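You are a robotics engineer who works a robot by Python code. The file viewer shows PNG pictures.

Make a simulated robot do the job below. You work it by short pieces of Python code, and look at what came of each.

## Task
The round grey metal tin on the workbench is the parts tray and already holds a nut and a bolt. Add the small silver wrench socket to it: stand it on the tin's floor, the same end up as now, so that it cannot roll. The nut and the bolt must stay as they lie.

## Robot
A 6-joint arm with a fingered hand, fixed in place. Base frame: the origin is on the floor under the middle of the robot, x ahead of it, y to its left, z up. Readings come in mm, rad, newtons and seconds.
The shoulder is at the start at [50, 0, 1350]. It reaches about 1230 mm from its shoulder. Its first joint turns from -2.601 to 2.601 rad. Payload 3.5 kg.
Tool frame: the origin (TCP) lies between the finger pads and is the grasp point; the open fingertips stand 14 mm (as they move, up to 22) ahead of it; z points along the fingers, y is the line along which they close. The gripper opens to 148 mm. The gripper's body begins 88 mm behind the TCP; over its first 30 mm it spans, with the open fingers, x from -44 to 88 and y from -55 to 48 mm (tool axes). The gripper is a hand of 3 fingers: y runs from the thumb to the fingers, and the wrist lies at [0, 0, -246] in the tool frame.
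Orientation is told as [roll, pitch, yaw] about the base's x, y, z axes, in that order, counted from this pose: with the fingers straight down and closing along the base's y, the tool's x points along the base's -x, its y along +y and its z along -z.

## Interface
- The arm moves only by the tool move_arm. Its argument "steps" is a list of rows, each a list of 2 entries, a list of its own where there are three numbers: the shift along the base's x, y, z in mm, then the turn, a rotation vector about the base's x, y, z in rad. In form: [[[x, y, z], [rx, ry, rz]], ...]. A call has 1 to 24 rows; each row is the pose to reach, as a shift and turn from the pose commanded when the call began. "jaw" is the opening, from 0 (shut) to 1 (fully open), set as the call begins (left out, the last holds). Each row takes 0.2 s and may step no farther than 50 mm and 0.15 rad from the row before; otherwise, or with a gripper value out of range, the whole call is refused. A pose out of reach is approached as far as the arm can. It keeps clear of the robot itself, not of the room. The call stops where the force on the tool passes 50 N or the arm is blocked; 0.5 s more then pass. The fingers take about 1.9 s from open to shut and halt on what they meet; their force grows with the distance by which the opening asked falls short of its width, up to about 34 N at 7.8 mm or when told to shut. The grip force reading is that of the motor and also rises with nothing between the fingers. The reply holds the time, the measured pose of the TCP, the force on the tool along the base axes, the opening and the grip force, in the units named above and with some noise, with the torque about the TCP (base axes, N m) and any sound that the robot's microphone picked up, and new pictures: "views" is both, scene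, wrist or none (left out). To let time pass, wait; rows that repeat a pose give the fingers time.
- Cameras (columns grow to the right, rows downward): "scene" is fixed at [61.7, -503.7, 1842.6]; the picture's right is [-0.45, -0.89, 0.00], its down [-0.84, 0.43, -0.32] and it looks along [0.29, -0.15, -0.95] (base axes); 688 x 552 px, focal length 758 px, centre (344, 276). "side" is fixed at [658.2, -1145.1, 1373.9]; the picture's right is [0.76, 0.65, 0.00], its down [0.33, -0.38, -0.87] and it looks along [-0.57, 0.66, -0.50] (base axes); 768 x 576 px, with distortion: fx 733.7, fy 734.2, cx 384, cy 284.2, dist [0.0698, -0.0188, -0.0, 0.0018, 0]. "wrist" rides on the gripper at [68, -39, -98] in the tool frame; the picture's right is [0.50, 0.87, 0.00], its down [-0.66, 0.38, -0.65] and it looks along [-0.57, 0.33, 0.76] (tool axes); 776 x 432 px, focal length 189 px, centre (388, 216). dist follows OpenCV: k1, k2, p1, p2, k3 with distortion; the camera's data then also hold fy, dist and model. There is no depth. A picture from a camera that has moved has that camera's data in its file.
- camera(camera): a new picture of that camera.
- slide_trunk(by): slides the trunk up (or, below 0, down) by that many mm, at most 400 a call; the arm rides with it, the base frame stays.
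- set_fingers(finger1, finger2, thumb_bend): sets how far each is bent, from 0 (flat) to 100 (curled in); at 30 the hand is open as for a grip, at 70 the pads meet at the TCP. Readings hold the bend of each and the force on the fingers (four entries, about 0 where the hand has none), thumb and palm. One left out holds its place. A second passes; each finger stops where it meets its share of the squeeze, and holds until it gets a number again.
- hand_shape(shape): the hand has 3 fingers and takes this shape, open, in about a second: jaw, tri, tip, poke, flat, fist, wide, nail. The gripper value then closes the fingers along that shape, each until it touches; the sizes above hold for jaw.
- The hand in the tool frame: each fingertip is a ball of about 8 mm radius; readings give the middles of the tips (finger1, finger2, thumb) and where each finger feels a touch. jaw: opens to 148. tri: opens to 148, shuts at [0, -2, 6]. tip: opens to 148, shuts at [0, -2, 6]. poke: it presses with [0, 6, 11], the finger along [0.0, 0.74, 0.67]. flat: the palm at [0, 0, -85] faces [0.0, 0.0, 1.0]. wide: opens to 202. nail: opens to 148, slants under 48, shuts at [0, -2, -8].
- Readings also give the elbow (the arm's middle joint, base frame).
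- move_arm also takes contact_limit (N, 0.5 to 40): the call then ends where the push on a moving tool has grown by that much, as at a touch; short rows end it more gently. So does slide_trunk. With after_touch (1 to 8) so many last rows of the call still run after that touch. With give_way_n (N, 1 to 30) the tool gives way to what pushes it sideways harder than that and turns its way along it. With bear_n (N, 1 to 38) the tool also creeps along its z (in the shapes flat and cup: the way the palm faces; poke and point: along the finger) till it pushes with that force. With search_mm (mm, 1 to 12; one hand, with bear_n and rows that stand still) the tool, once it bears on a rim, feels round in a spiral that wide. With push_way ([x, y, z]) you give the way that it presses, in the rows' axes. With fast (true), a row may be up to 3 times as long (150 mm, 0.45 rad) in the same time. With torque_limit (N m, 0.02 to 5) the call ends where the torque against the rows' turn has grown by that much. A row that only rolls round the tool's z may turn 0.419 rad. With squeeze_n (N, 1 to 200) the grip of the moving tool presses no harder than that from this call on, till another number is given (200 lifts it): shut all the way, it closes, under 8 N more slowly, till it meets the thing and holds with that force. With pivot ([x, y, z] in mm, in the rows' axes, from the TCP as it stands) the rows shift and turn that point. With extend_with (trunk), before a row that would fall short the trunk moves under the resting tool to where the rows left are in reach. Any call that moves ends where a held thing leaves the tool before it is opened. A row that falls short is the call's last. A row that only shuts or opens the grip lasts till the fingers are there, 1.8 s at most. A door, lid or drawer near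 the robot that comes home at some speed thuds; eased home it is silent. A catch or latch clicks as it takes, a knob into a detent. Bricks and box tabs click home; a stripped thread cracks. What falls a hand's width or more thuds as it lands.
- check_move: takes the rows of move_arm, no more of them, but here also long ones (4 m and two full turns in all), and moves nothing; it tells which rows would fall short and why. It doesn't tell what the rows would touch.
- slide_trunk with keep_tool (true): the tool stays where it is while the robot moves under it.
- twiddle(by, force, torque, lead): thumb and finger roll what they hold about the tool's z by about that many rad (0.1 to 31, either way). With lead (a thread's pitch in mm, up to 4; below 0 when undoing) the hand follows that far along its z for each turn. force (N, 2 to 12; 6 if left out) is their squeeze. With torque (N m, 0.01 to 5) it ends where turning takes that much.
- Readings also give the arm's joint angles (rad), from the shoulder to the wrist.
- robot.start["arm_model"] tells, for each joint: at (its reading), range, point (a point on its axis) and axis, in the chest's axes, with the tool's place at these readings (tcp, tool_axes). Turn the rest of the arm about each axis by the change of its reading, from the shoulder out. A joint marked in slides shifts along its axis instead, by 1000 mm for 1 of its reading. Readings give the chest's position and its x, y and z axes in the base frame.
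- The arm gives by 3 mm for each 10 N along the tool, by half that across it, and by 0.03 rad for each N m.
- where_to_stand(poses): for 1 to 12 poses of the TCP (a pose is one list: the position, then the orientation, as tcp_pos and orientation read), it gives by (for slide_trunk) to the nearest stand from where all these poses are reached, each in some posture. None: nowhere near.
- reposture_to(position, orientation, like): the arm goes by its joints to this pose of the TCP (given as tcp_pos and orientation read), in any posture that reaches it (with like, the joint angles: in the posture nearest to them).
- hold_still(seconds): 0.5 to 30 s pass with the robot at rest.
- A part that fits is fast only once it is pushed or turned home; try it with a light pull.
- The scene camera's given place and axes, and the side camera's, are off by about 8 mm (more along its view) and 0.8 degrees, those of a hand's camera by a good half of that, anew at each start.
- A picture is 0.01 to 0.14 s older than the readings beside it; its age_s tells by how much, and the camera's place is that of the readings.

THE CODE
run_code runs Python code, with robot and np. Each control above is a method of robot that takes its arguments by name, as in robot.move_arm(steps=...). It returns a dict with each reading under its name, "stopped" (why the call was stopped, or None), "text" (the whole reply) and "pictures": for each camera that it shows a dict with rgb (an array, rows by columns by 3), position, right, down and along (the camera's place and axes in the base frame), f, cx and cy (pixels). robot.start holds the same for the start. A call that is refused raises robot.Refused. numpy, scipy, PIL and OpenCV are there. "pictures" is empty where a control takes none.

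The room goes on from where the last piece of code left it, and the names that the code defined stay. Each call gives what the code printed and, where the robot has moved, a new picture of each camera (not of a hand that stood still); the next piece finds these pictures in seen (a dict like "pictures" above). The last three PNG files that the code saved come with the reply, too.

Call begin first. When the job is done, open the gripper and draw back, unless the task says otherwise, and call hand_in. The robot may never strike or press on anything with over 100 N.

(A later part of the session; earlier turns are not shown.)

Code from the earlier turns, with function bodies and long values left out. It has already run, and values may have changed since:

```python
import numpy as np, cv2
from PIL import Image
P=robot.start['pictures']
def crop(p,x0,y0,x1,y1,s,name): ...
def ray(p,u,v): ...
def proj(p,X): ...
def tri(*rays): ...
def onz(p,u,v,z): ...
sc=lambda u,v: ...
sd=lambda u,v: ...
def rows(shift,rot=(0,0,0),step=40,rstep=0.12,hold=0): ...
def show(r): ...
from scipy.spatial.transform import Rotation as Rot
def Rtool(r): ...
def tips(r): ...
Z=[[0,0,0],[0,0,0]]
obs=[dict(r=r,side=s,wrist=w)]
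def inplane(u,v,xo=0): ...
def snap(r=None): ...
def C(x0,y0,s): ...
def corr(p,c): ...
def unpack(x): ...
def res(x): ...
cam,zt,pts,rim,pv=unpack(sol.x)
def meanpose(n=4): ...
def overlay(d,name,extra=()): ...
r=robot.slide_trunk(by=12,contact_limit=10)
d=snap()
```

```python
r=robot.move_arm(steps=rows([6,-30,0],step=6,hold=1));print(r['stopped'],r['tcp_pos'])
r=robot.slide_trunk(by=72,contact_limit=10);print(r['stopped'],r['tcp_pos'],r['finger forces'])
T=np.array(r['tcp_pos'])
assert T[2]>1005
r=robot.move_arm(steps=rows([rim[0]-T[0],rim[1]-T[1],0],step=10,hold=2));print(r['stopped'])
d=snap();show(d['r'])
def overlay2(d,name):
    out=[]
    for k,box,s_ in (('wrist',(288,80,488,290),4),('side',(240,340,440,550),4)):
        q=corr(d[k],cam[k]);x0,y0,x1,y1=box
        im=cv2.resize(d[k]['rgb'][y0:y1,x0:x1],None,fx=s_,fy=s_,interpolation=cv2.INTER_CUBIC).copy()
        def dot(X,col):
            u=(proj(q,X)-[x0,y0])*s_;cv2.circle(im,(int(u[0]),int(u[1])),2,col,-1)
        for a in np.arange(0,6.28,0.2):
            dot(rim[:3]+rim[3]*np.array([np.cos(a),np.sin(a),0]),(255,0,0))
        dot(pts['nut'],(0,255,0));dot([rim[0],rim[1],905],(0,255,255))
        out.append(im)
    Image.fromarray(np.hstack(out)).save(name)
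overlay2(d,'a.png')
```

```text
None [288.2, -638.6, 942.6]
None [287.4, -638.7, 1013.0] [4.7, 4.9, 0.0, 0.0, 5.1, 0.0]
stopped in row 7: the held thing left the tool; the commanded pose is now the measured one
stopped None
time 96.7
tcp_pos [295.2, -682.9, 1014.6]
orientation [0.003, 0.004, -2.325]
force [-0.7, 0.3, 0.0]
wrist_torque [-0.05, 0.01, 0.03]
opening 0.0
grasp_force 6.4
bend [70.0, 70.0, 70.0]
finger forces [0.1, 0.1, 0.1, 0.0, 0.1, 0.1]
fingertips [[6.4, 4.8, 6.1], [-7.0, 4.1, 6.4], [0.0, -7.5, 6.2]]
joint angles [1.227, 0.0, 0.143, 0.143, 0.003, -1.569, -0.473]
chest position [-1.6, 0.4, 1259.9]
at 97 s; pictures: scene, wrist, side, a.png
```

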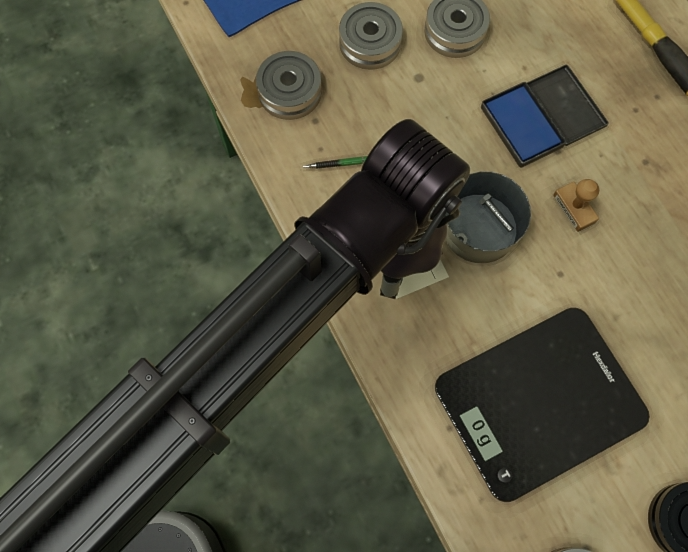

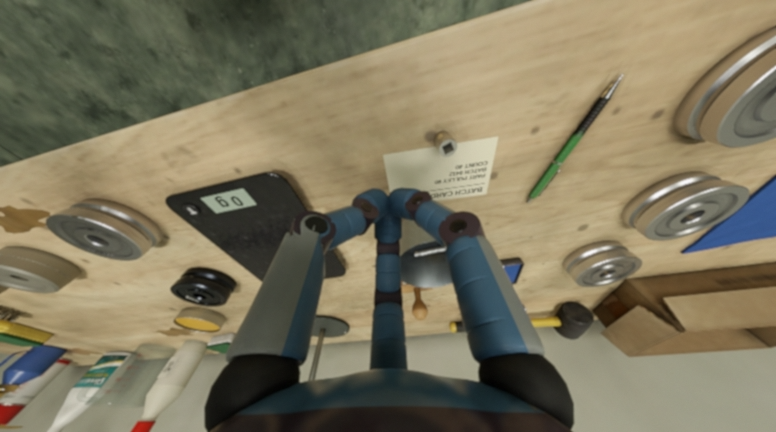

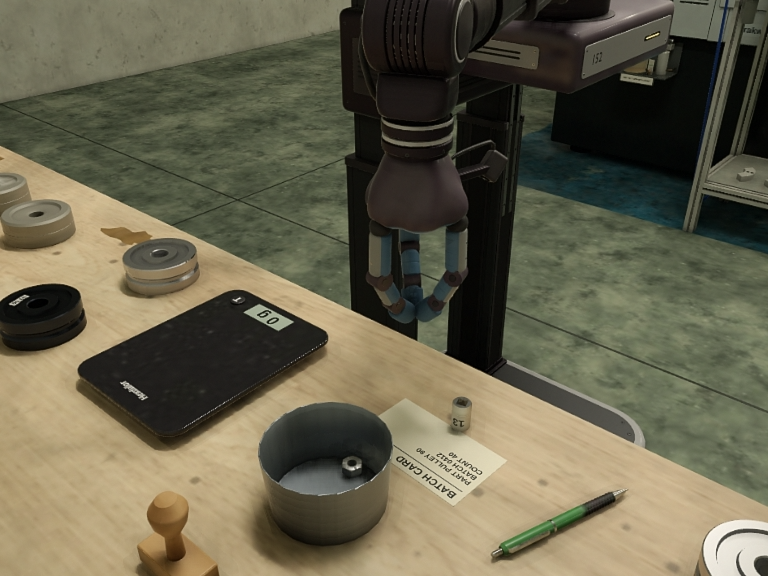

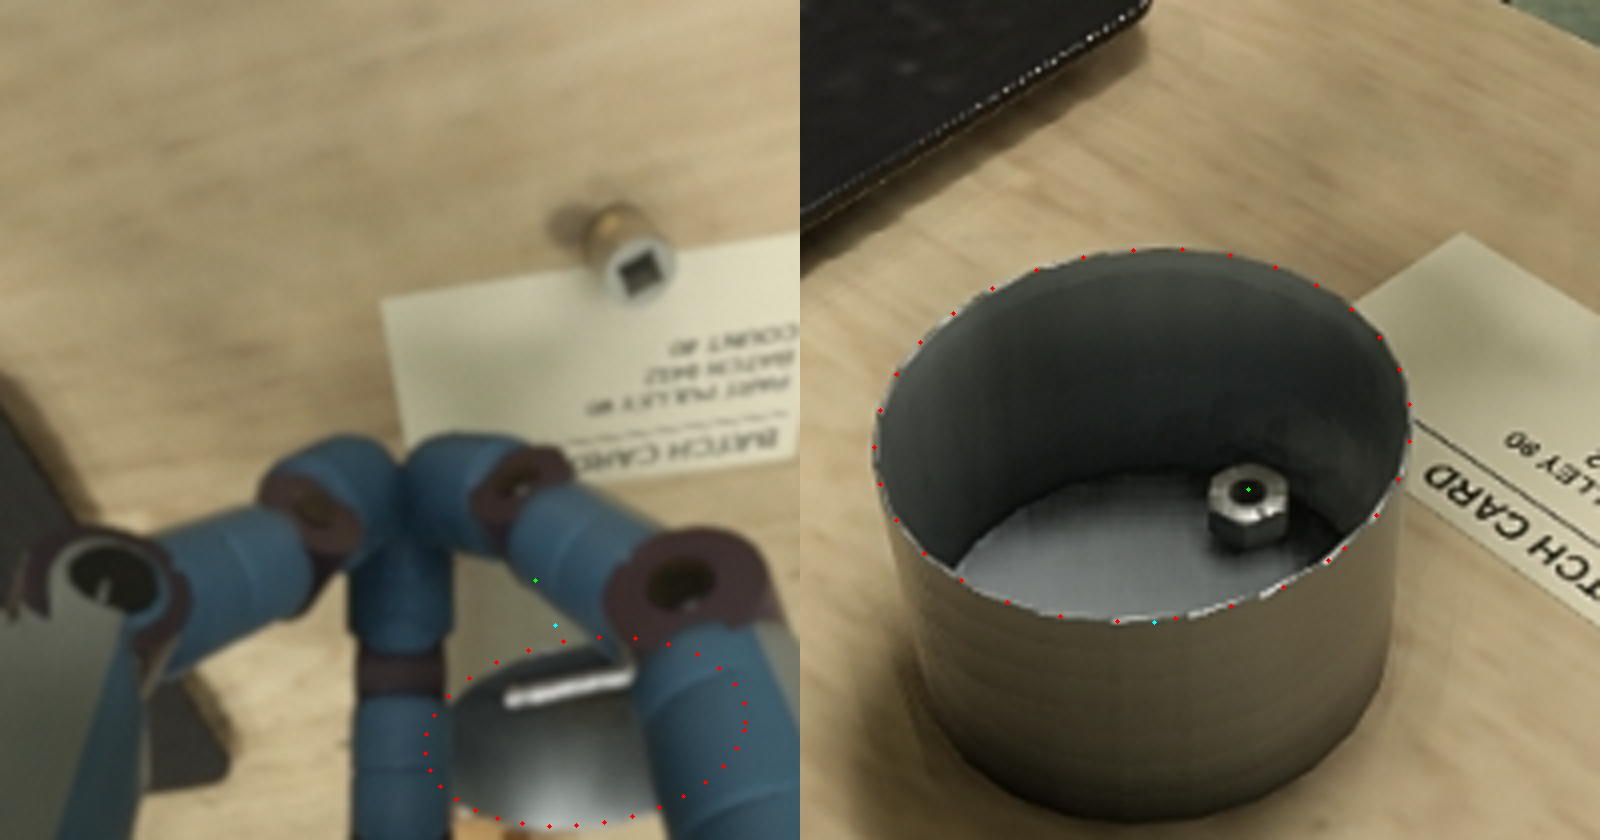

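```python
qs=corr(d['side'],cam['side']);qw=corr(d['wrist'],cam['wrist'])
crop(d['side'],430,380,490,450,10,'b.png')
print('socket',tri(ray(qw,288+640/4,80+270/4),ray(qs,462,402)))
qc=corr(P['scene'],cam['scene'])
for nm,p in dict(e1=(163,0),e2=(336,330),e3=(448,552),pen1=(303,167),pen2=(405,155),scale1=(437,378),scale2=(578,308),pul=(291,90)).items(): print(nm,onz(qc,*p,zt))
r=robot.move_arm(steps=[Z]*8,jaw=0.25,squeeze_n=6)
r=robot.move_arm(steps=rows([0,0,0],[0,0,np.radians(-92)],hold=2));print(r['orientation'])
ims=[]
for tb in (0,15,70,80,90,100):
    r=robot.set_fingers(thumb_bend=tb); r=robot.hold_still(seconds=1)
    print(tb,r['bend'],r['fingertips'],r['finger forces'])
    s=robot.camera(camera='side')['pictures']['side']
    ims.append(s['rgb'][200:350,350:490])
Image.fromarray(np.vstack([np.hstack(ims[:3]),np.hstack(ims[3:])])).resize((420*4,300*4),Image.BICUBIC).save('a.png')
```

```text
socket (array([ 355.9, -685.6,  930.6]), [0.2585533702187887, 0.25855337021877695])
e1 [ 861.  -599.5  902.8]
e2 [ 287.7 -599.9  902.8]
e3 [ -10.4 -595.5  902.8]
pen1 [ 515.3 -664.1  902.8]
pen2 [ 467.1 -798.   902.8]
scale1 [ 174.5 -684.6  902.8]
scale2 [ 171.1 -891.2  902.8]
pul [ 633.  -702.6  902.8]
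[0.002, 0.0, 2.352]
0 [60.0, 60.0, 42.0] [[22.3, 12.5, 6.0], [-22.3, 12.8, 5.8], [-0.1, -70.8, 7.0]] [0.0, 0.1, 0.0, 0.0, 0.1, 0.0]
15 [60.0, 60.0, 30.0] [[22.3, 12.5, 6.0], [-22.3, 12.8, 5.8], [-0.2, -100.5, -4.2]] [0.1, 0.0, 0.0, 0.0, 0.0, 0.1]
70 [60.0, 60.0, 59.0] [[22.3, 12.5, 6.0], [-22.3, 12.8, 5.8], [0.2, -45.6, 14.0]] [0.0, 0.1, 0.0, 0.0, 0.1, 0.0]
80 [60.0, 60.0, 81.0] [[22.3, 12.5, 6.0], [-22.3, 12.8, 5.8], [-1.0, 7.6, -3.9]] [0.1, 0.0, 0.1, 0.0, 0.0, 0.0]
90 [60.0, 60.0, 90.0] [[22.3, 12.5, 6.0], [-22.3, 12.8, 5.8], [-0.3, 15.1, -11.1]] [0.0, 0.0, 0.0, 0.0, 0.0, 0.0]
100 [60.0, 60.0, 100.0] [[22.3, 12.5, 6.0], [-22.3, 12.8, 5.8], [0.2, 28.4, -35.0]] [0.0, 0.0, 0.0, 0.1, 0.0, 0.0]
at 117 s; pictures: scene, wrist, side, b.png, a.png
```

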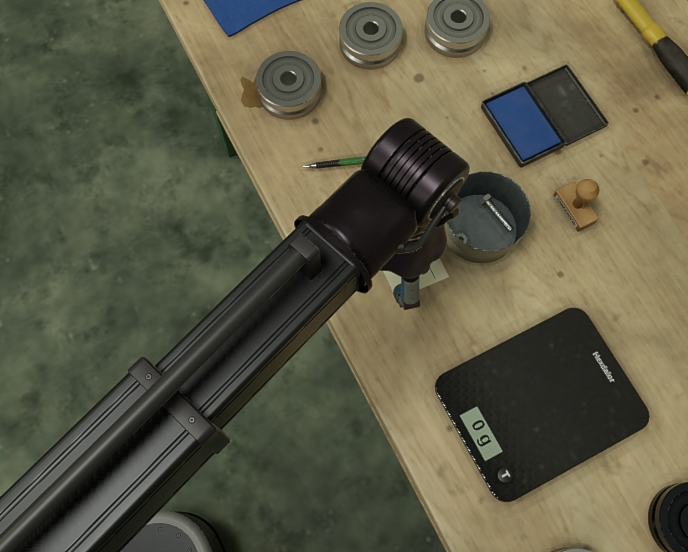

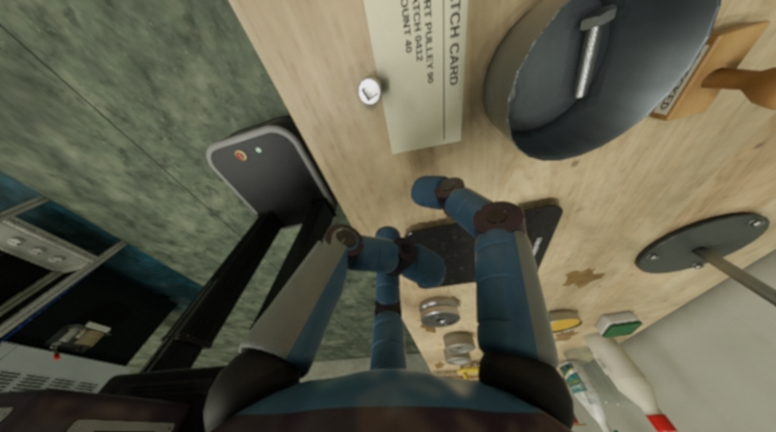

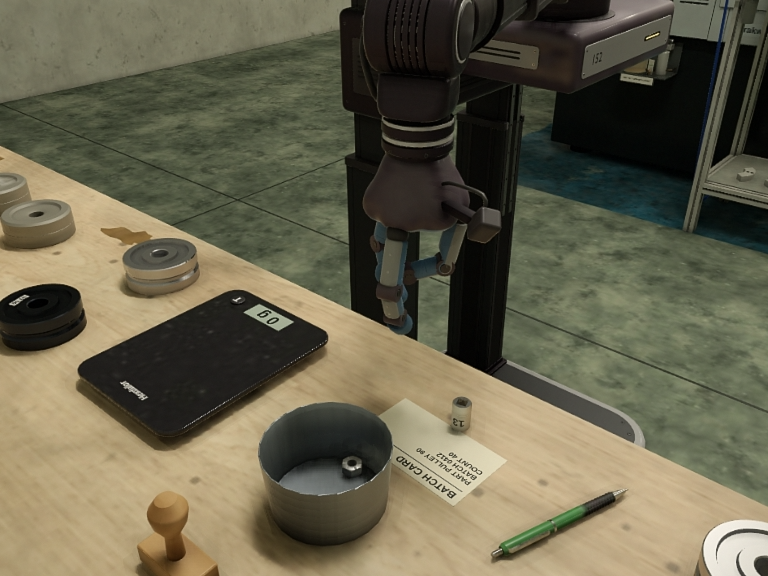

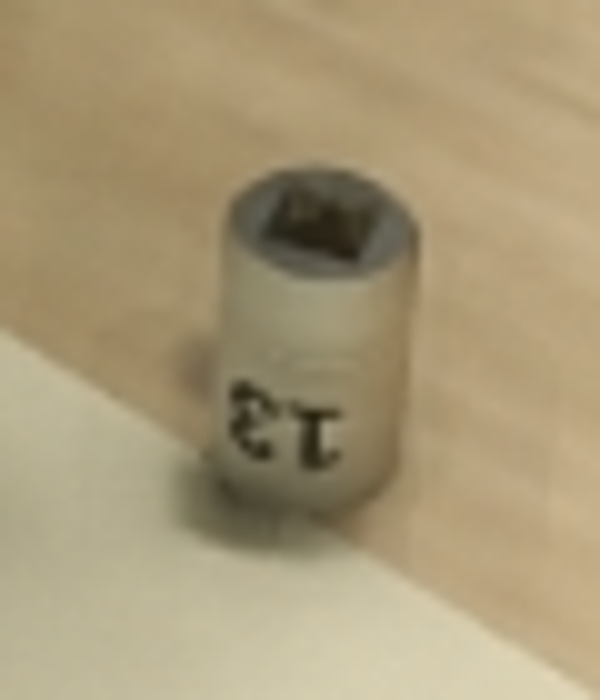

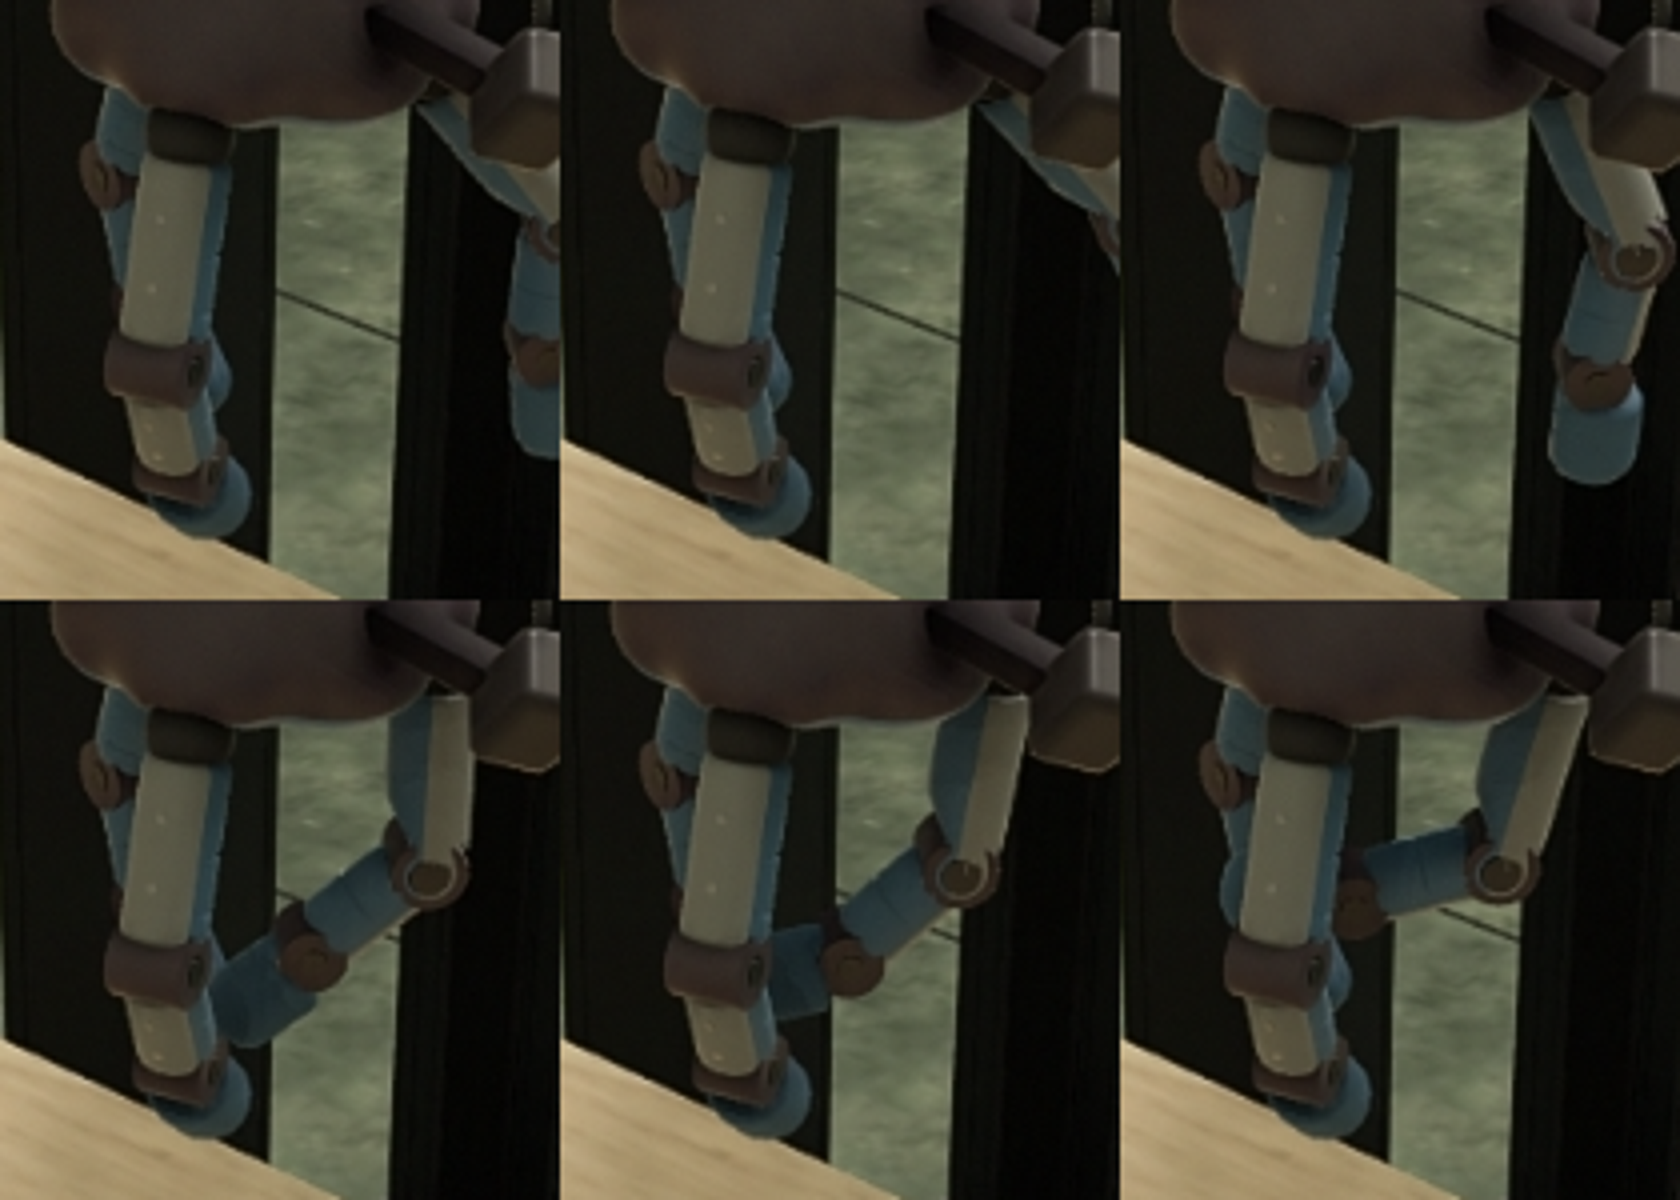

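```python
r=robot.hold_still(seconds=0.5);show(r)
for dz in (-20,-40,-60,-100,40,100):
    print(dz,robot.check_move(steps=rows([0,0,dz],step=20))['text'].split('\n')[0])
def Rdes(az,tilt):
    # tool y (thumb->fingers) toward azimuth az when upright; tilt>0: wrist leans toward az (thumb up)
    a=np.radians(az);y=np.array([np.cos(a),np.sin(a),0]);z=np.array([0,0,-1.]);x=np.cross(y,z)
    ax=np.cross([0,0,1.],y)
    return Rot.from_rotvec(ax*np.radians(tilt)).as_matrix()@np.array([x,y,z]).T
def ori(R): return Rot.from_matrix(R@np.diag([-1,1,-1])).as_euler('xyz')
for az in (70,60):
  for t in (55,45,0,-35,-45):
    R=Rdes(az,t);print(az,t,R[:,2]*100,ori(R)*100,robot.where_to_stand(poses=[[356,-686,925]+list(map(float,ori(R)))])['text'])
rv=Rot.from_matrix(Rdes(70,0)@Rtool(r).T).as_rotvec();print(np.degrees(rv))
```

```text
stopped None
time 117.2
tcp_pos [295.3, -682.8, 1014.6]
orientation [0.003, 0.001, 2.352]
force [0.0, -0.3, 0.1]
wrist_torque [0.03, 0.02, -0.02]
opening 36.7
grasp_force 0.2
bend [60.0, 60.0, 100.0]
finger forces [0.1, 0.0, 0.1, 0.0, 0.1, 0.0]
fingertips [[22.3, 12.5, 6.0], [-22.3, 12.8, 5.8], [0.4, 27.8, -38.2]]
joint angles [1.225, 0.0, 0.143, 0.143, -0.002, -1.571, 1.134]
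chest position [-1.7, 0.5, 1259.9]
-20 would fall short: row 1 (row 1: the arm can't take that pose from this posture; short by 20.0 mm and 0.0 rad; no clear posture reaches the last pose from here; with extend_with the robot looks for a place from which the rows are in reach)
-40 would fall short: row 1, 2 (row 1: the arm can't take that pose from this posture; short by 20.0 mm and 0.0 rad; no clear posture reaches the last pose from here; with extend_with the robot looks for a place from which the rows are in reach)
-60 would fall short: row 1, 2, 3 (row 1: the arm can't take that pose from this posture; short by 20.0 mm and 0.0 rad; no clear posture reaches the last pose from here; with extend_with the robot looks for a place from which the rows are in reach)
-100 would fall short: row 1, 2, 3, 4, 5 (row 1: the arm can't take that pose from this posture; short by 20.0 mm and 0.0 rad; the last pose is in reach with the trunk moved by -100.0 mm; with extend_with the robot looks for a place from which the rows are in reach)
40 would fall short: row 1, 2 (row 1: the arm can't take that pose from this posture; short by 20.0 mm and 0.0 rad; no clear posture reaches the last pose from here; with extend_with the robot looks for a place from which the rows are in reach)
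100 would fall short: row 1, 2, 3, 4, 5 (row 1: the arm can't take that pose from this posture; short by 20.0 mm and 0.0 rad; the last pose is in reach with the trunk moved by 100.0 mm; with extend_with the robot looks for a place from which the rows are in reach)
70 55 [-28.  -77.  -57.4] [-96.    0.  -34.9] by: None
70 45 [-24.2 -66.4 -70.7] [-78.5   0.  -34.9] by: None
70 0 [   0.    0. -100.] [  0.    0.  -34.9] by: None
70 -35 [ 19.6  53.9 -81.9] [ 61.1   0.  -34.9] by: None
70 -45 [ 24.2  66.4 -70.7] [ 78.5   0.  -34.9] by: None
60 55 [-41.  -70.9 -57.4] [-96.    0.  -52.4] by: None
60 45 [-35.4 -61.2 -70.7] [-78.5   0.  -52.4] by: None
60 0 [   0.    0. -100.] [  0.    0.  -52.4] by: None
60 -35 [ 28.7  49.7 -81.9] [ 61.1   0.  -52.4] by: None
60 -45 [ 35.4  61.2 -70.7] [ 78.5   0.  -52.4] by: None
[  -0.1   -0.2 -154.8]
at 117 s; pictures: scene, wrist, side
```

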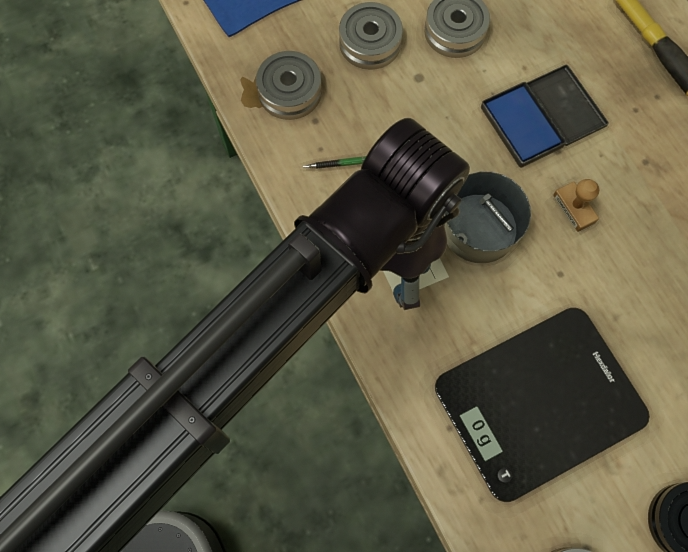

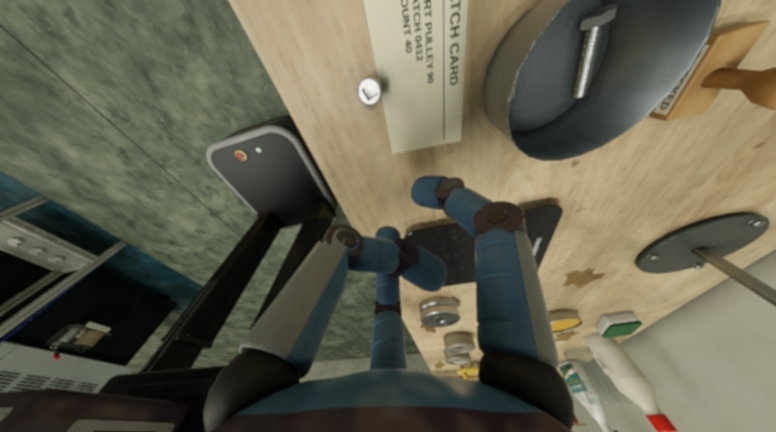

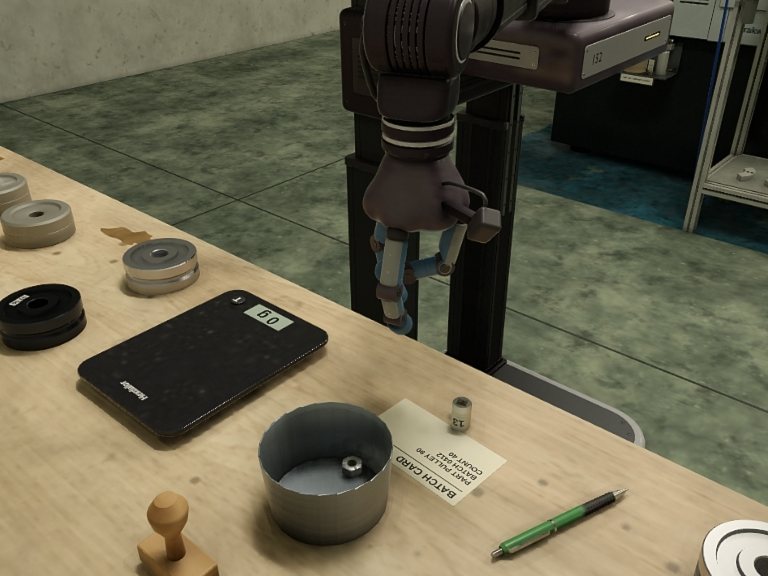

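```python
for b in (62,64,66,68,70,66,62):
    r=robot.set_fingers(finger1=b,finger2=b); t0=r['fingertips']; r=robot.hold_still(seconds=1)
    print(b,r['bend'],t0[:2],r['fingertips'],r['finger forces'],r['opening'])
```

```text
62 [62.0, 62.0, 100.0] [[19.6, 11.1, 5.8], [-20.0, 10.9, 6.1]] [[19.6, 11.1, 5.8], [-20.0, 10.9, 6.1], [0.4, 27.8, -39.2]] [0.0, 0.0, 0.1, 0.0, 0.0, 0.1] 37.2
64 [64.0, 64.0, 100.0] [[15.8, 10.1, 6.0], [-17.1, 9.5, 5.6]] [[15.8, 10.1, 6.0], [-17.1, 9.5, 5.6], [0.3, 29.6, -39.1]] [0.0, 0.1, 0.0, 0.1, 0.0, 0.0] 36.2
66 [66.0, 66.0, 99.0] [[13.9, 8.3, 5.6], [-14.1, 7.3, 5.7]] [[13.9, 8.3, 5.6], [-14.1, 7.3, 5.7], [-0.4, 28.3, -39.2]] [0.0, 0.1, 0.0, 0.0, 0.1, 0.0] 36.0
68 [68.0, 68.0, 100.0] [[10.7, 6.4, 6.8], [-10.2, 6.4, 5.9]] [[10.7, 6.4, 6.8], [-10.2, 6.4, 5.9], [0.5, 27.0, -41.9]] [0.0, 0.0, 0.1, 0.0, 0.0, 0.0] 39.0
70 [69.0, 70.0, 100.0] [[7.5, 4.0, 6.2], [-6.1, 4.4, 5.4]] [[7.5, 4.0, 6.2], [-6.1, 4.4, 5.4], [0.6, 25.4, -42.9]] [0.0, 0.0, 0.0, 0.0, 0.1, 0.0] 40.1
66 [66.0, 66.0, 100.0] [[13.0, 8.4, 6.4], [-14.1, 7.6, 5.9]] [[13.0, 8.4, 6.4], [-14.1, 7.6, 5.9], [-0.7, 26.8, -41.8]] [0.1, 0.0, 0.0, 0.0, 0.0, 0.0] 38.7
62 [62.0, 62.0, 100.0] [[19.1, 10.9, 6.2], [-18.9, 10.7, 6.0]] [[19.6, 11.3, 6.0], [-18.9, 10.7, 6.0], [0.3, 29.7, -39.2]] [0.1, 0.0, 0.0, 0.0, 0.0, 0.1] 37.6
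at 133 s; pictures: scene, wrist, side
```

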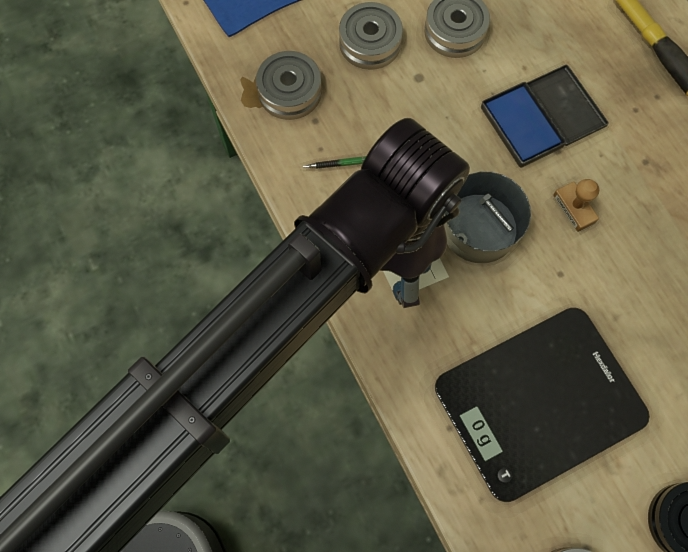

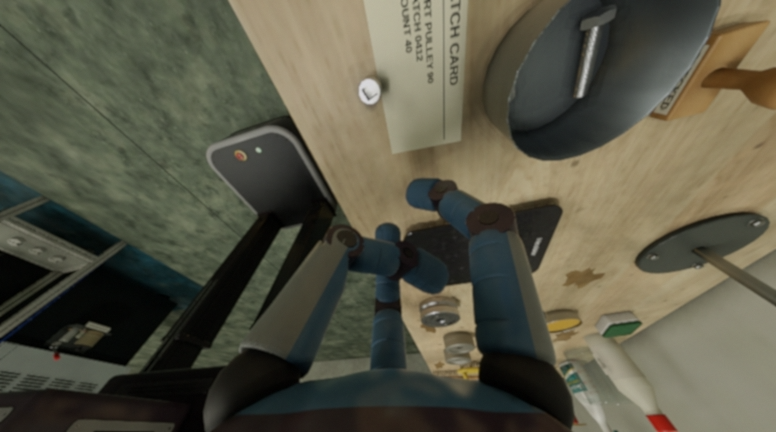

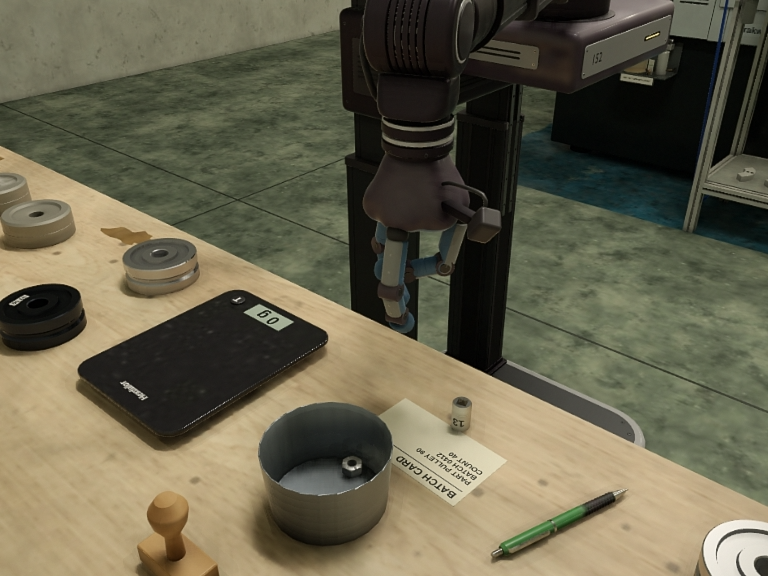

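```python
PP=np.array([0,9.5,6.]);WW=np.array([0,0,-246.])
def state():
    r=robot.hold_still(seconds=0.5);return np.array(r['tcp_pos']),Rtool(r),r
def path(R1,xy,pt=PP,rv=None,step=25,rstep=0.13,hold=2,st=None):
    # wrist height kept; tool point pt ends over xy
    T0,R0,_=st or state()
    if rv is None: rv=Rot.from_matrix(R1@R0.T).as_rotvec()
    R1=Rot.from_rotvec(rv).as_matrix()@R0
    p0=T0+R0@pt; wz=(T0+R0@WW)[2]
    n=int(max(1,np.ceil(np.linalg.norm(np.array(xy)-p0[:2])/step),np.ceil(np.linalg.norm(rv)/rstep)))
    out=[]
    for i in range(1,n+1):
        f=i/n;Rk=Rot.from_rotvec(rv*f).as_matrix()@R0
        Tk=np.r_[p0[:2]+(np.array(xy)-p0[:2])*f-(Rk@pt)[:2], wz-(Rk@WW)[2]]
        out.append([list(map(float,Tk-T0)),list(map(float,rv*f))])
    return out+[out[-1]]*min(hold,24-n)
def pinch(r): return np.array(r['tcp_pos'])+Rtool(r)@PP
r=robot.set_fingers(finger1=59,finger2=59)
S2=np.array([355.9,-685.6,930.6])
st=path(Rdes(215,45),S2[:2])
c=robot.check_move(steps=st);print(c['text'])
if c['text'].startswith('every'):
    r=robot.move_arm(steps=st);print(r['stopped'],pinch(r))
    r=robot.slide_trunk(by=float(975-pinch(r)[2]),contact_limit=3);print(r['stopped'],pinch(r))
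    d=snap();show(d['r'])
    T0,R0,_=s0=state()
    for sg in (1,-1):
        print(sg,robot.check_move(steps=path(None,S2[:2],rv=sg*R0[:,2]*np.pi,rstep=0.14,st=s0))['text'])
```

```text
every row is in reach
fingertips at the last pose, as now bent (base frame): [[368.0, -708.0, 1072.0], [339.0, -668.0, 1073.0], [319.0, -712.0, 1093.0]]
None [ 356.1 -685.5 1075.4]
None [ 354.5 -686.6  975.3]
stopped None
time 144.4
tcp_pos [356.5, -685.3, 986.3]
orientation [-0.786, 0.004, 2.18]
force [1.1, 0.1, 0.3]
wrist_torque [-0.03, 0.0, 0.0]
opening 37.9
grasp_force 0.1
bend [59.0, 59.0, 100.0]
finger forces [0.1, 0.0, 0.0, 0.0, 0.0, 0.1]
fingertips [[25.0, 13.1, 6.3], [-24.2, 13.7, 6.0], [0.2, 29.0, -39.5]]
joint angles [1.363, 0.0, 0.18, 0.18, 0.744, -1.848, 1.278]
chest position [0.3, 0.1, 1159.2]
1 would fall short: row 14, 15, 16, 17, 18, 19, 20, 21, 22, 23, 24 (row 14: joint 6 at its end (1 is at the shoulder); short by 0.0 mm and 0.175 rad; another posture of the arm reaches the last pose; with extend_with the robot looks for a place from which the rows are in reach)
fingertips at the last pose, as now bent (base frame): [[346.0, -662.0, 991.0], [374.0, -702.0, 992.0], [342.0, -694.0, 1034.0]]
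-1 every row is in reach
fingertips at the last pose, as now bent (base frame): [[346.0, -662.0, 991.0], [374.0, -702.0, 992.0], [342.0, -694.0, 1034.0]]
at 145 s; pictures: scene, wrist, side
```

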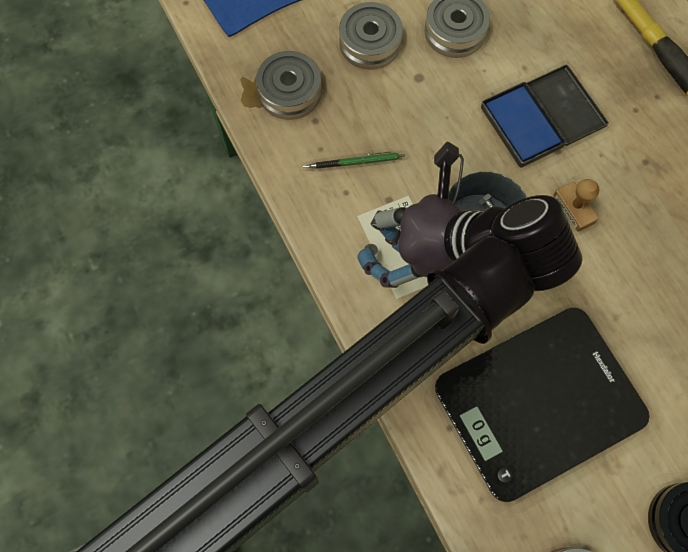

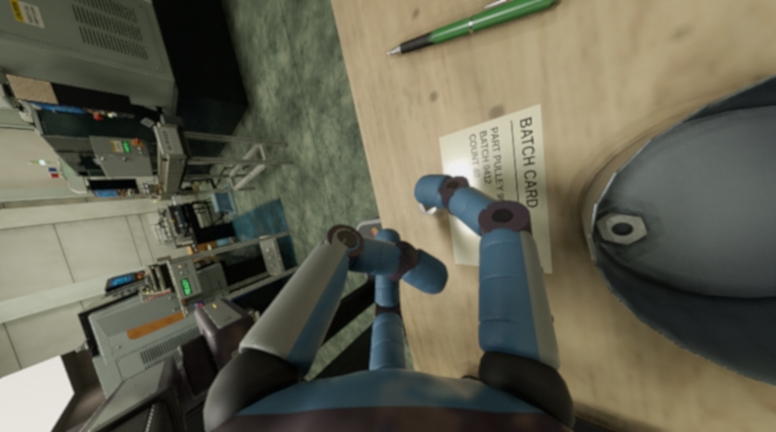

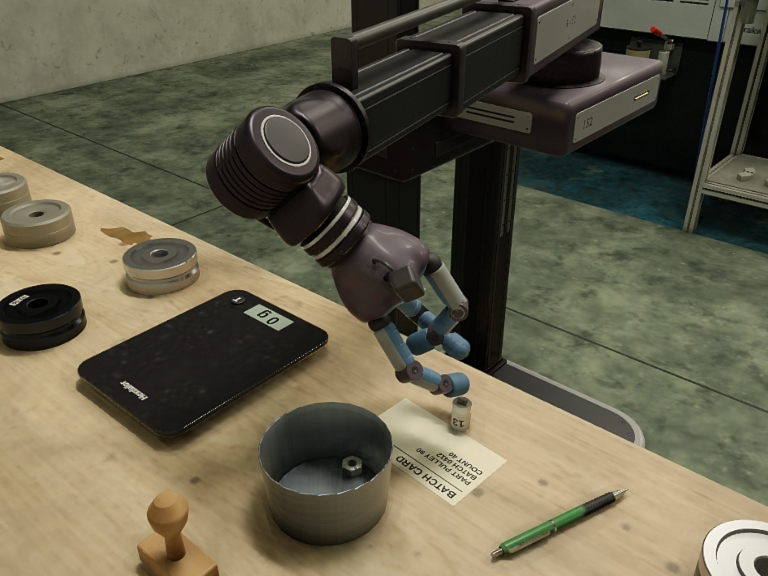

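```python
def view3(d,name,ctr,circ=(),dots=()):
    out=[]
    for k,h,s_ in (('wrist',55,5),('side',55,5),('scene',39,7)):
        q=corr(d[k],cam[k]);u,v=np.round(proj(q,ctr)).astype(int);x0,y0=max(0,u-h),max(0,v-h)
        im=cv2.resize(d[k]['rgb'][y0:y0+2*h,x0:x0+2*h],None,fx=s_*1.0,fy=s_*1.0,interpolation=cv2.INTER_CUBIC).copy()
        def dot(X,col,rad=1):
            u=(proj(q,X)-[x0,y0])*s_;cv2.circle(im,(int(u[0]),int(u[1])),rad,col,-1)
        for c,ax in circ:
            ax=np.array(ax,float);e1=np.cross(ax,[0.3,0.5,0.1]);e1/=np.linalg.norm(e1);e2=np.cross(ax,e1)
            for a in np.arange(0,6.28,0.3): dot(c+9.1*(np.cos(a)*e1+np.sin(a)*e2),(255,0,0))
        for t in tips(d['r'])[:2]: dot(t,(255,255,0),2)
        dot(pinch(d['r']),(0,255,255),2)
        for X in dots: dot(X,(0,255,0),2)
        out.append(cv2.resize(im,(550,550)));print(k,(x0,y0,s_))
    Image.fromarray(np.hstack(out)).save(name)
r=robot.slide_trunk(by=-33,contact_limit=2);print(r['stopped'],pinch(r))
d=snap();print(pinch(d['r']))
view3(d,'a.png',S2,[(S2,(0,0,1)),(S2-[0,0,27.3],(0,0,1))])
```

```text
None [ 355.1 -685.4  941.4]
[ 355.1 -685.4  941.4]
wrist (np.int64(352), np.int64(153), 5)
side (np.int64(407), np.int64(347), 5)
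scene (np.int64(332), np.int64(210), 7)
at 148 s; pictures: scene, wrist, side, a.png
```

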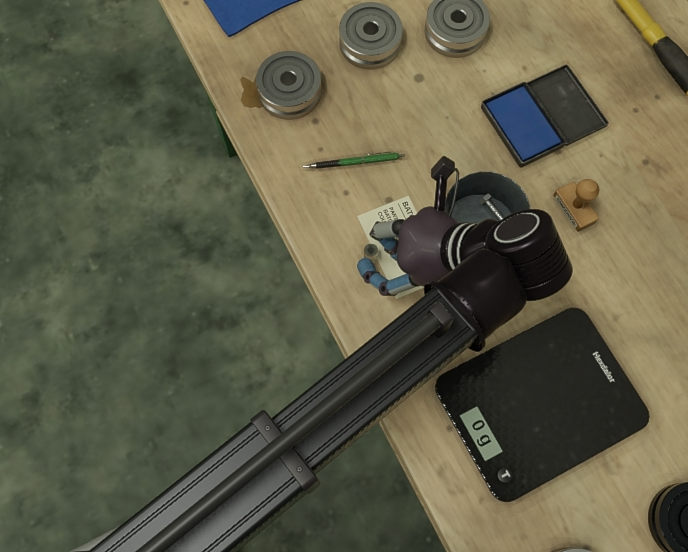

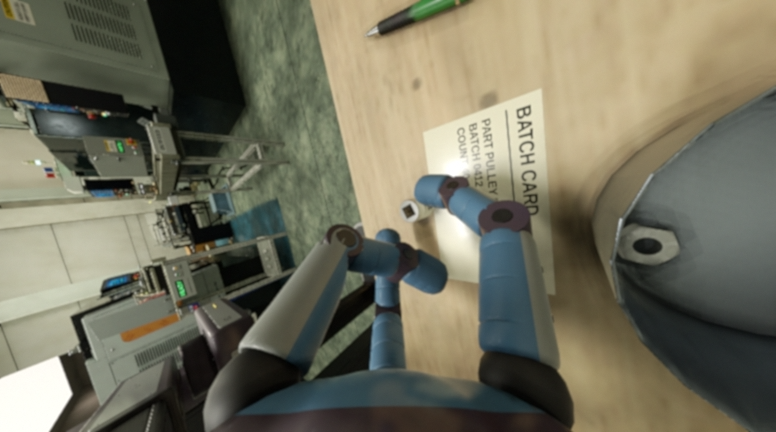

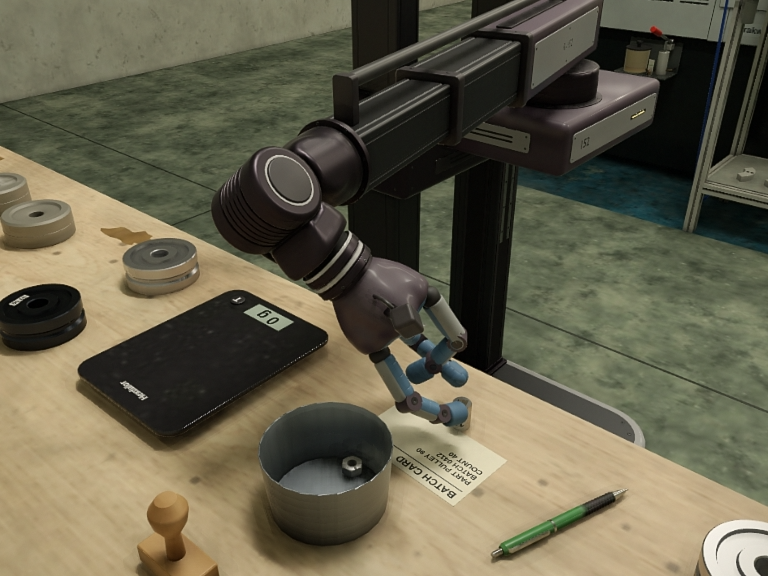

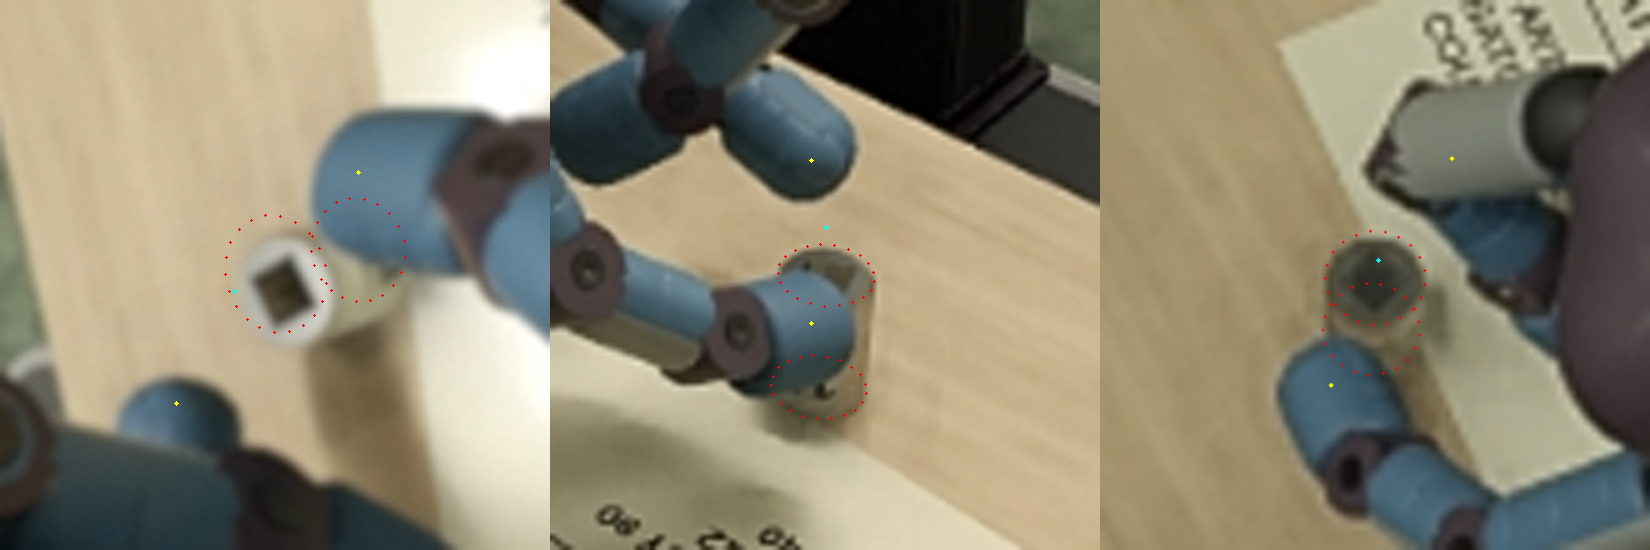

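```python
Ls=[];Ms=[]
for o in obs:
    R=Rtool(o['r']);w=o['wrist']
    Ls.append(R.T@(w['position']-np.array(o['r']['tcp_pos'])));Ms.append(R.T@np.array([w['right'],w['down'],w['along']]).T)
Lm=np.mean(Ls,0);Mm=Rot.from_matrix(np.array(Ms)).mean().as_matrix()
print(Lm,np.std(Ls,0),Ls[-1],Rot.from_matrix(Mm.T@Ms[-1]).as_rotvec()*1000)
def wcam(d):
    R=Rtool(d['r']);q=dict(d['wrist']);q['position']=np.array(d['r']['tcp_pos'])+R@Lm
    q['right'],q['down'],q['along']=(R@Mm).T
    return q
qw=corr(wcam(d),cam['wrist']);qc=corr(d['scene'],cam['scene']);qs=corr(d['side'],cam['side'])
print('wrist',onz(qw,352+283/5,153+290/5,930.6))
print('scene',onz(qc,332+(1375-1100)*546/550/7,210+283*546/550/7,930.6))
print('side',onz(qs,462,402,930.6))
for n,uv in dict(c3=(423,131),c2=(542,89)).items(): print(n,onz(qw,*uv,zt),pts[n])
```

```text
[ 67.8 -39.1 -96.2] [0.7 0.9 0.7] [ 68.4 -39.1 -97. ] [-1.3 -1.2  2.3]
wrist [ 353.7 -686.4  930.6]
scene [ 355.1 -685.1  930.6]
side [ 355.7 -685.7  930.6]
c3 [ 414.  -698.   902.8] [ 415.3 -697.   902.8]
c2 [ 407.2 -772.9  902.8] [ 411.  -772.9  902.8]
at 148 s; pictures: none, as the robot has not moved
```

```python
r=robot.slide_trunk(by=-25.5,contact_limit=2);print(r['stopped'],pinch(r))
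r=robot.set_fingers(finger1=62,finger2=62)
d=snap();d['wrist']=wcam(d);print(pinch(d['r']));show(d['r'])
S2=np.array([355.4,-685.5,930.6])
view3(d,'a.png',S2-[0,0,8],[(S2,(0,0,1)),(S2-[0,0,27.3],(0,0,1))],[S2-[0,0,930.6-pinch(d['r'])[2]]])
```

```text
None [ 356.  -685.9  917.6]
[ 356.1 -686.   917.6]
stopped None
time 152.0
tcp_pos [358.1, -684.5, 928.6]
orientation [-0.783, 0.005, 2.182]
force [0.6, -0.2, 0.2]
wrist_torque [-0.05, -0.03, -0.02]
opening 36.6
grasp_force 0.0
bend [62.0, 62.0, 100.0]
finger forces [0.0, 0.0, 0.0, 0.1, 0.0, 0.0]
fingertips [[19.7, 11.1, 6.5], [-19.7, 11.7, 6.5], [0.1, 28.3, -39.1]]
joint angles [1.363, 0.0, 0.18, 0.18, 0.742, -1.848, 1.276]
chest position [1.0, -0.6, 1102.9]
wrist (np.int64(340), np.int64(159), 5)
side (np.int64(406), np.int64(353), 5)
scene (np.int64(332), np.int64(213), 7)
at 152 s; pictures: scene, wrist, side, a.png
```

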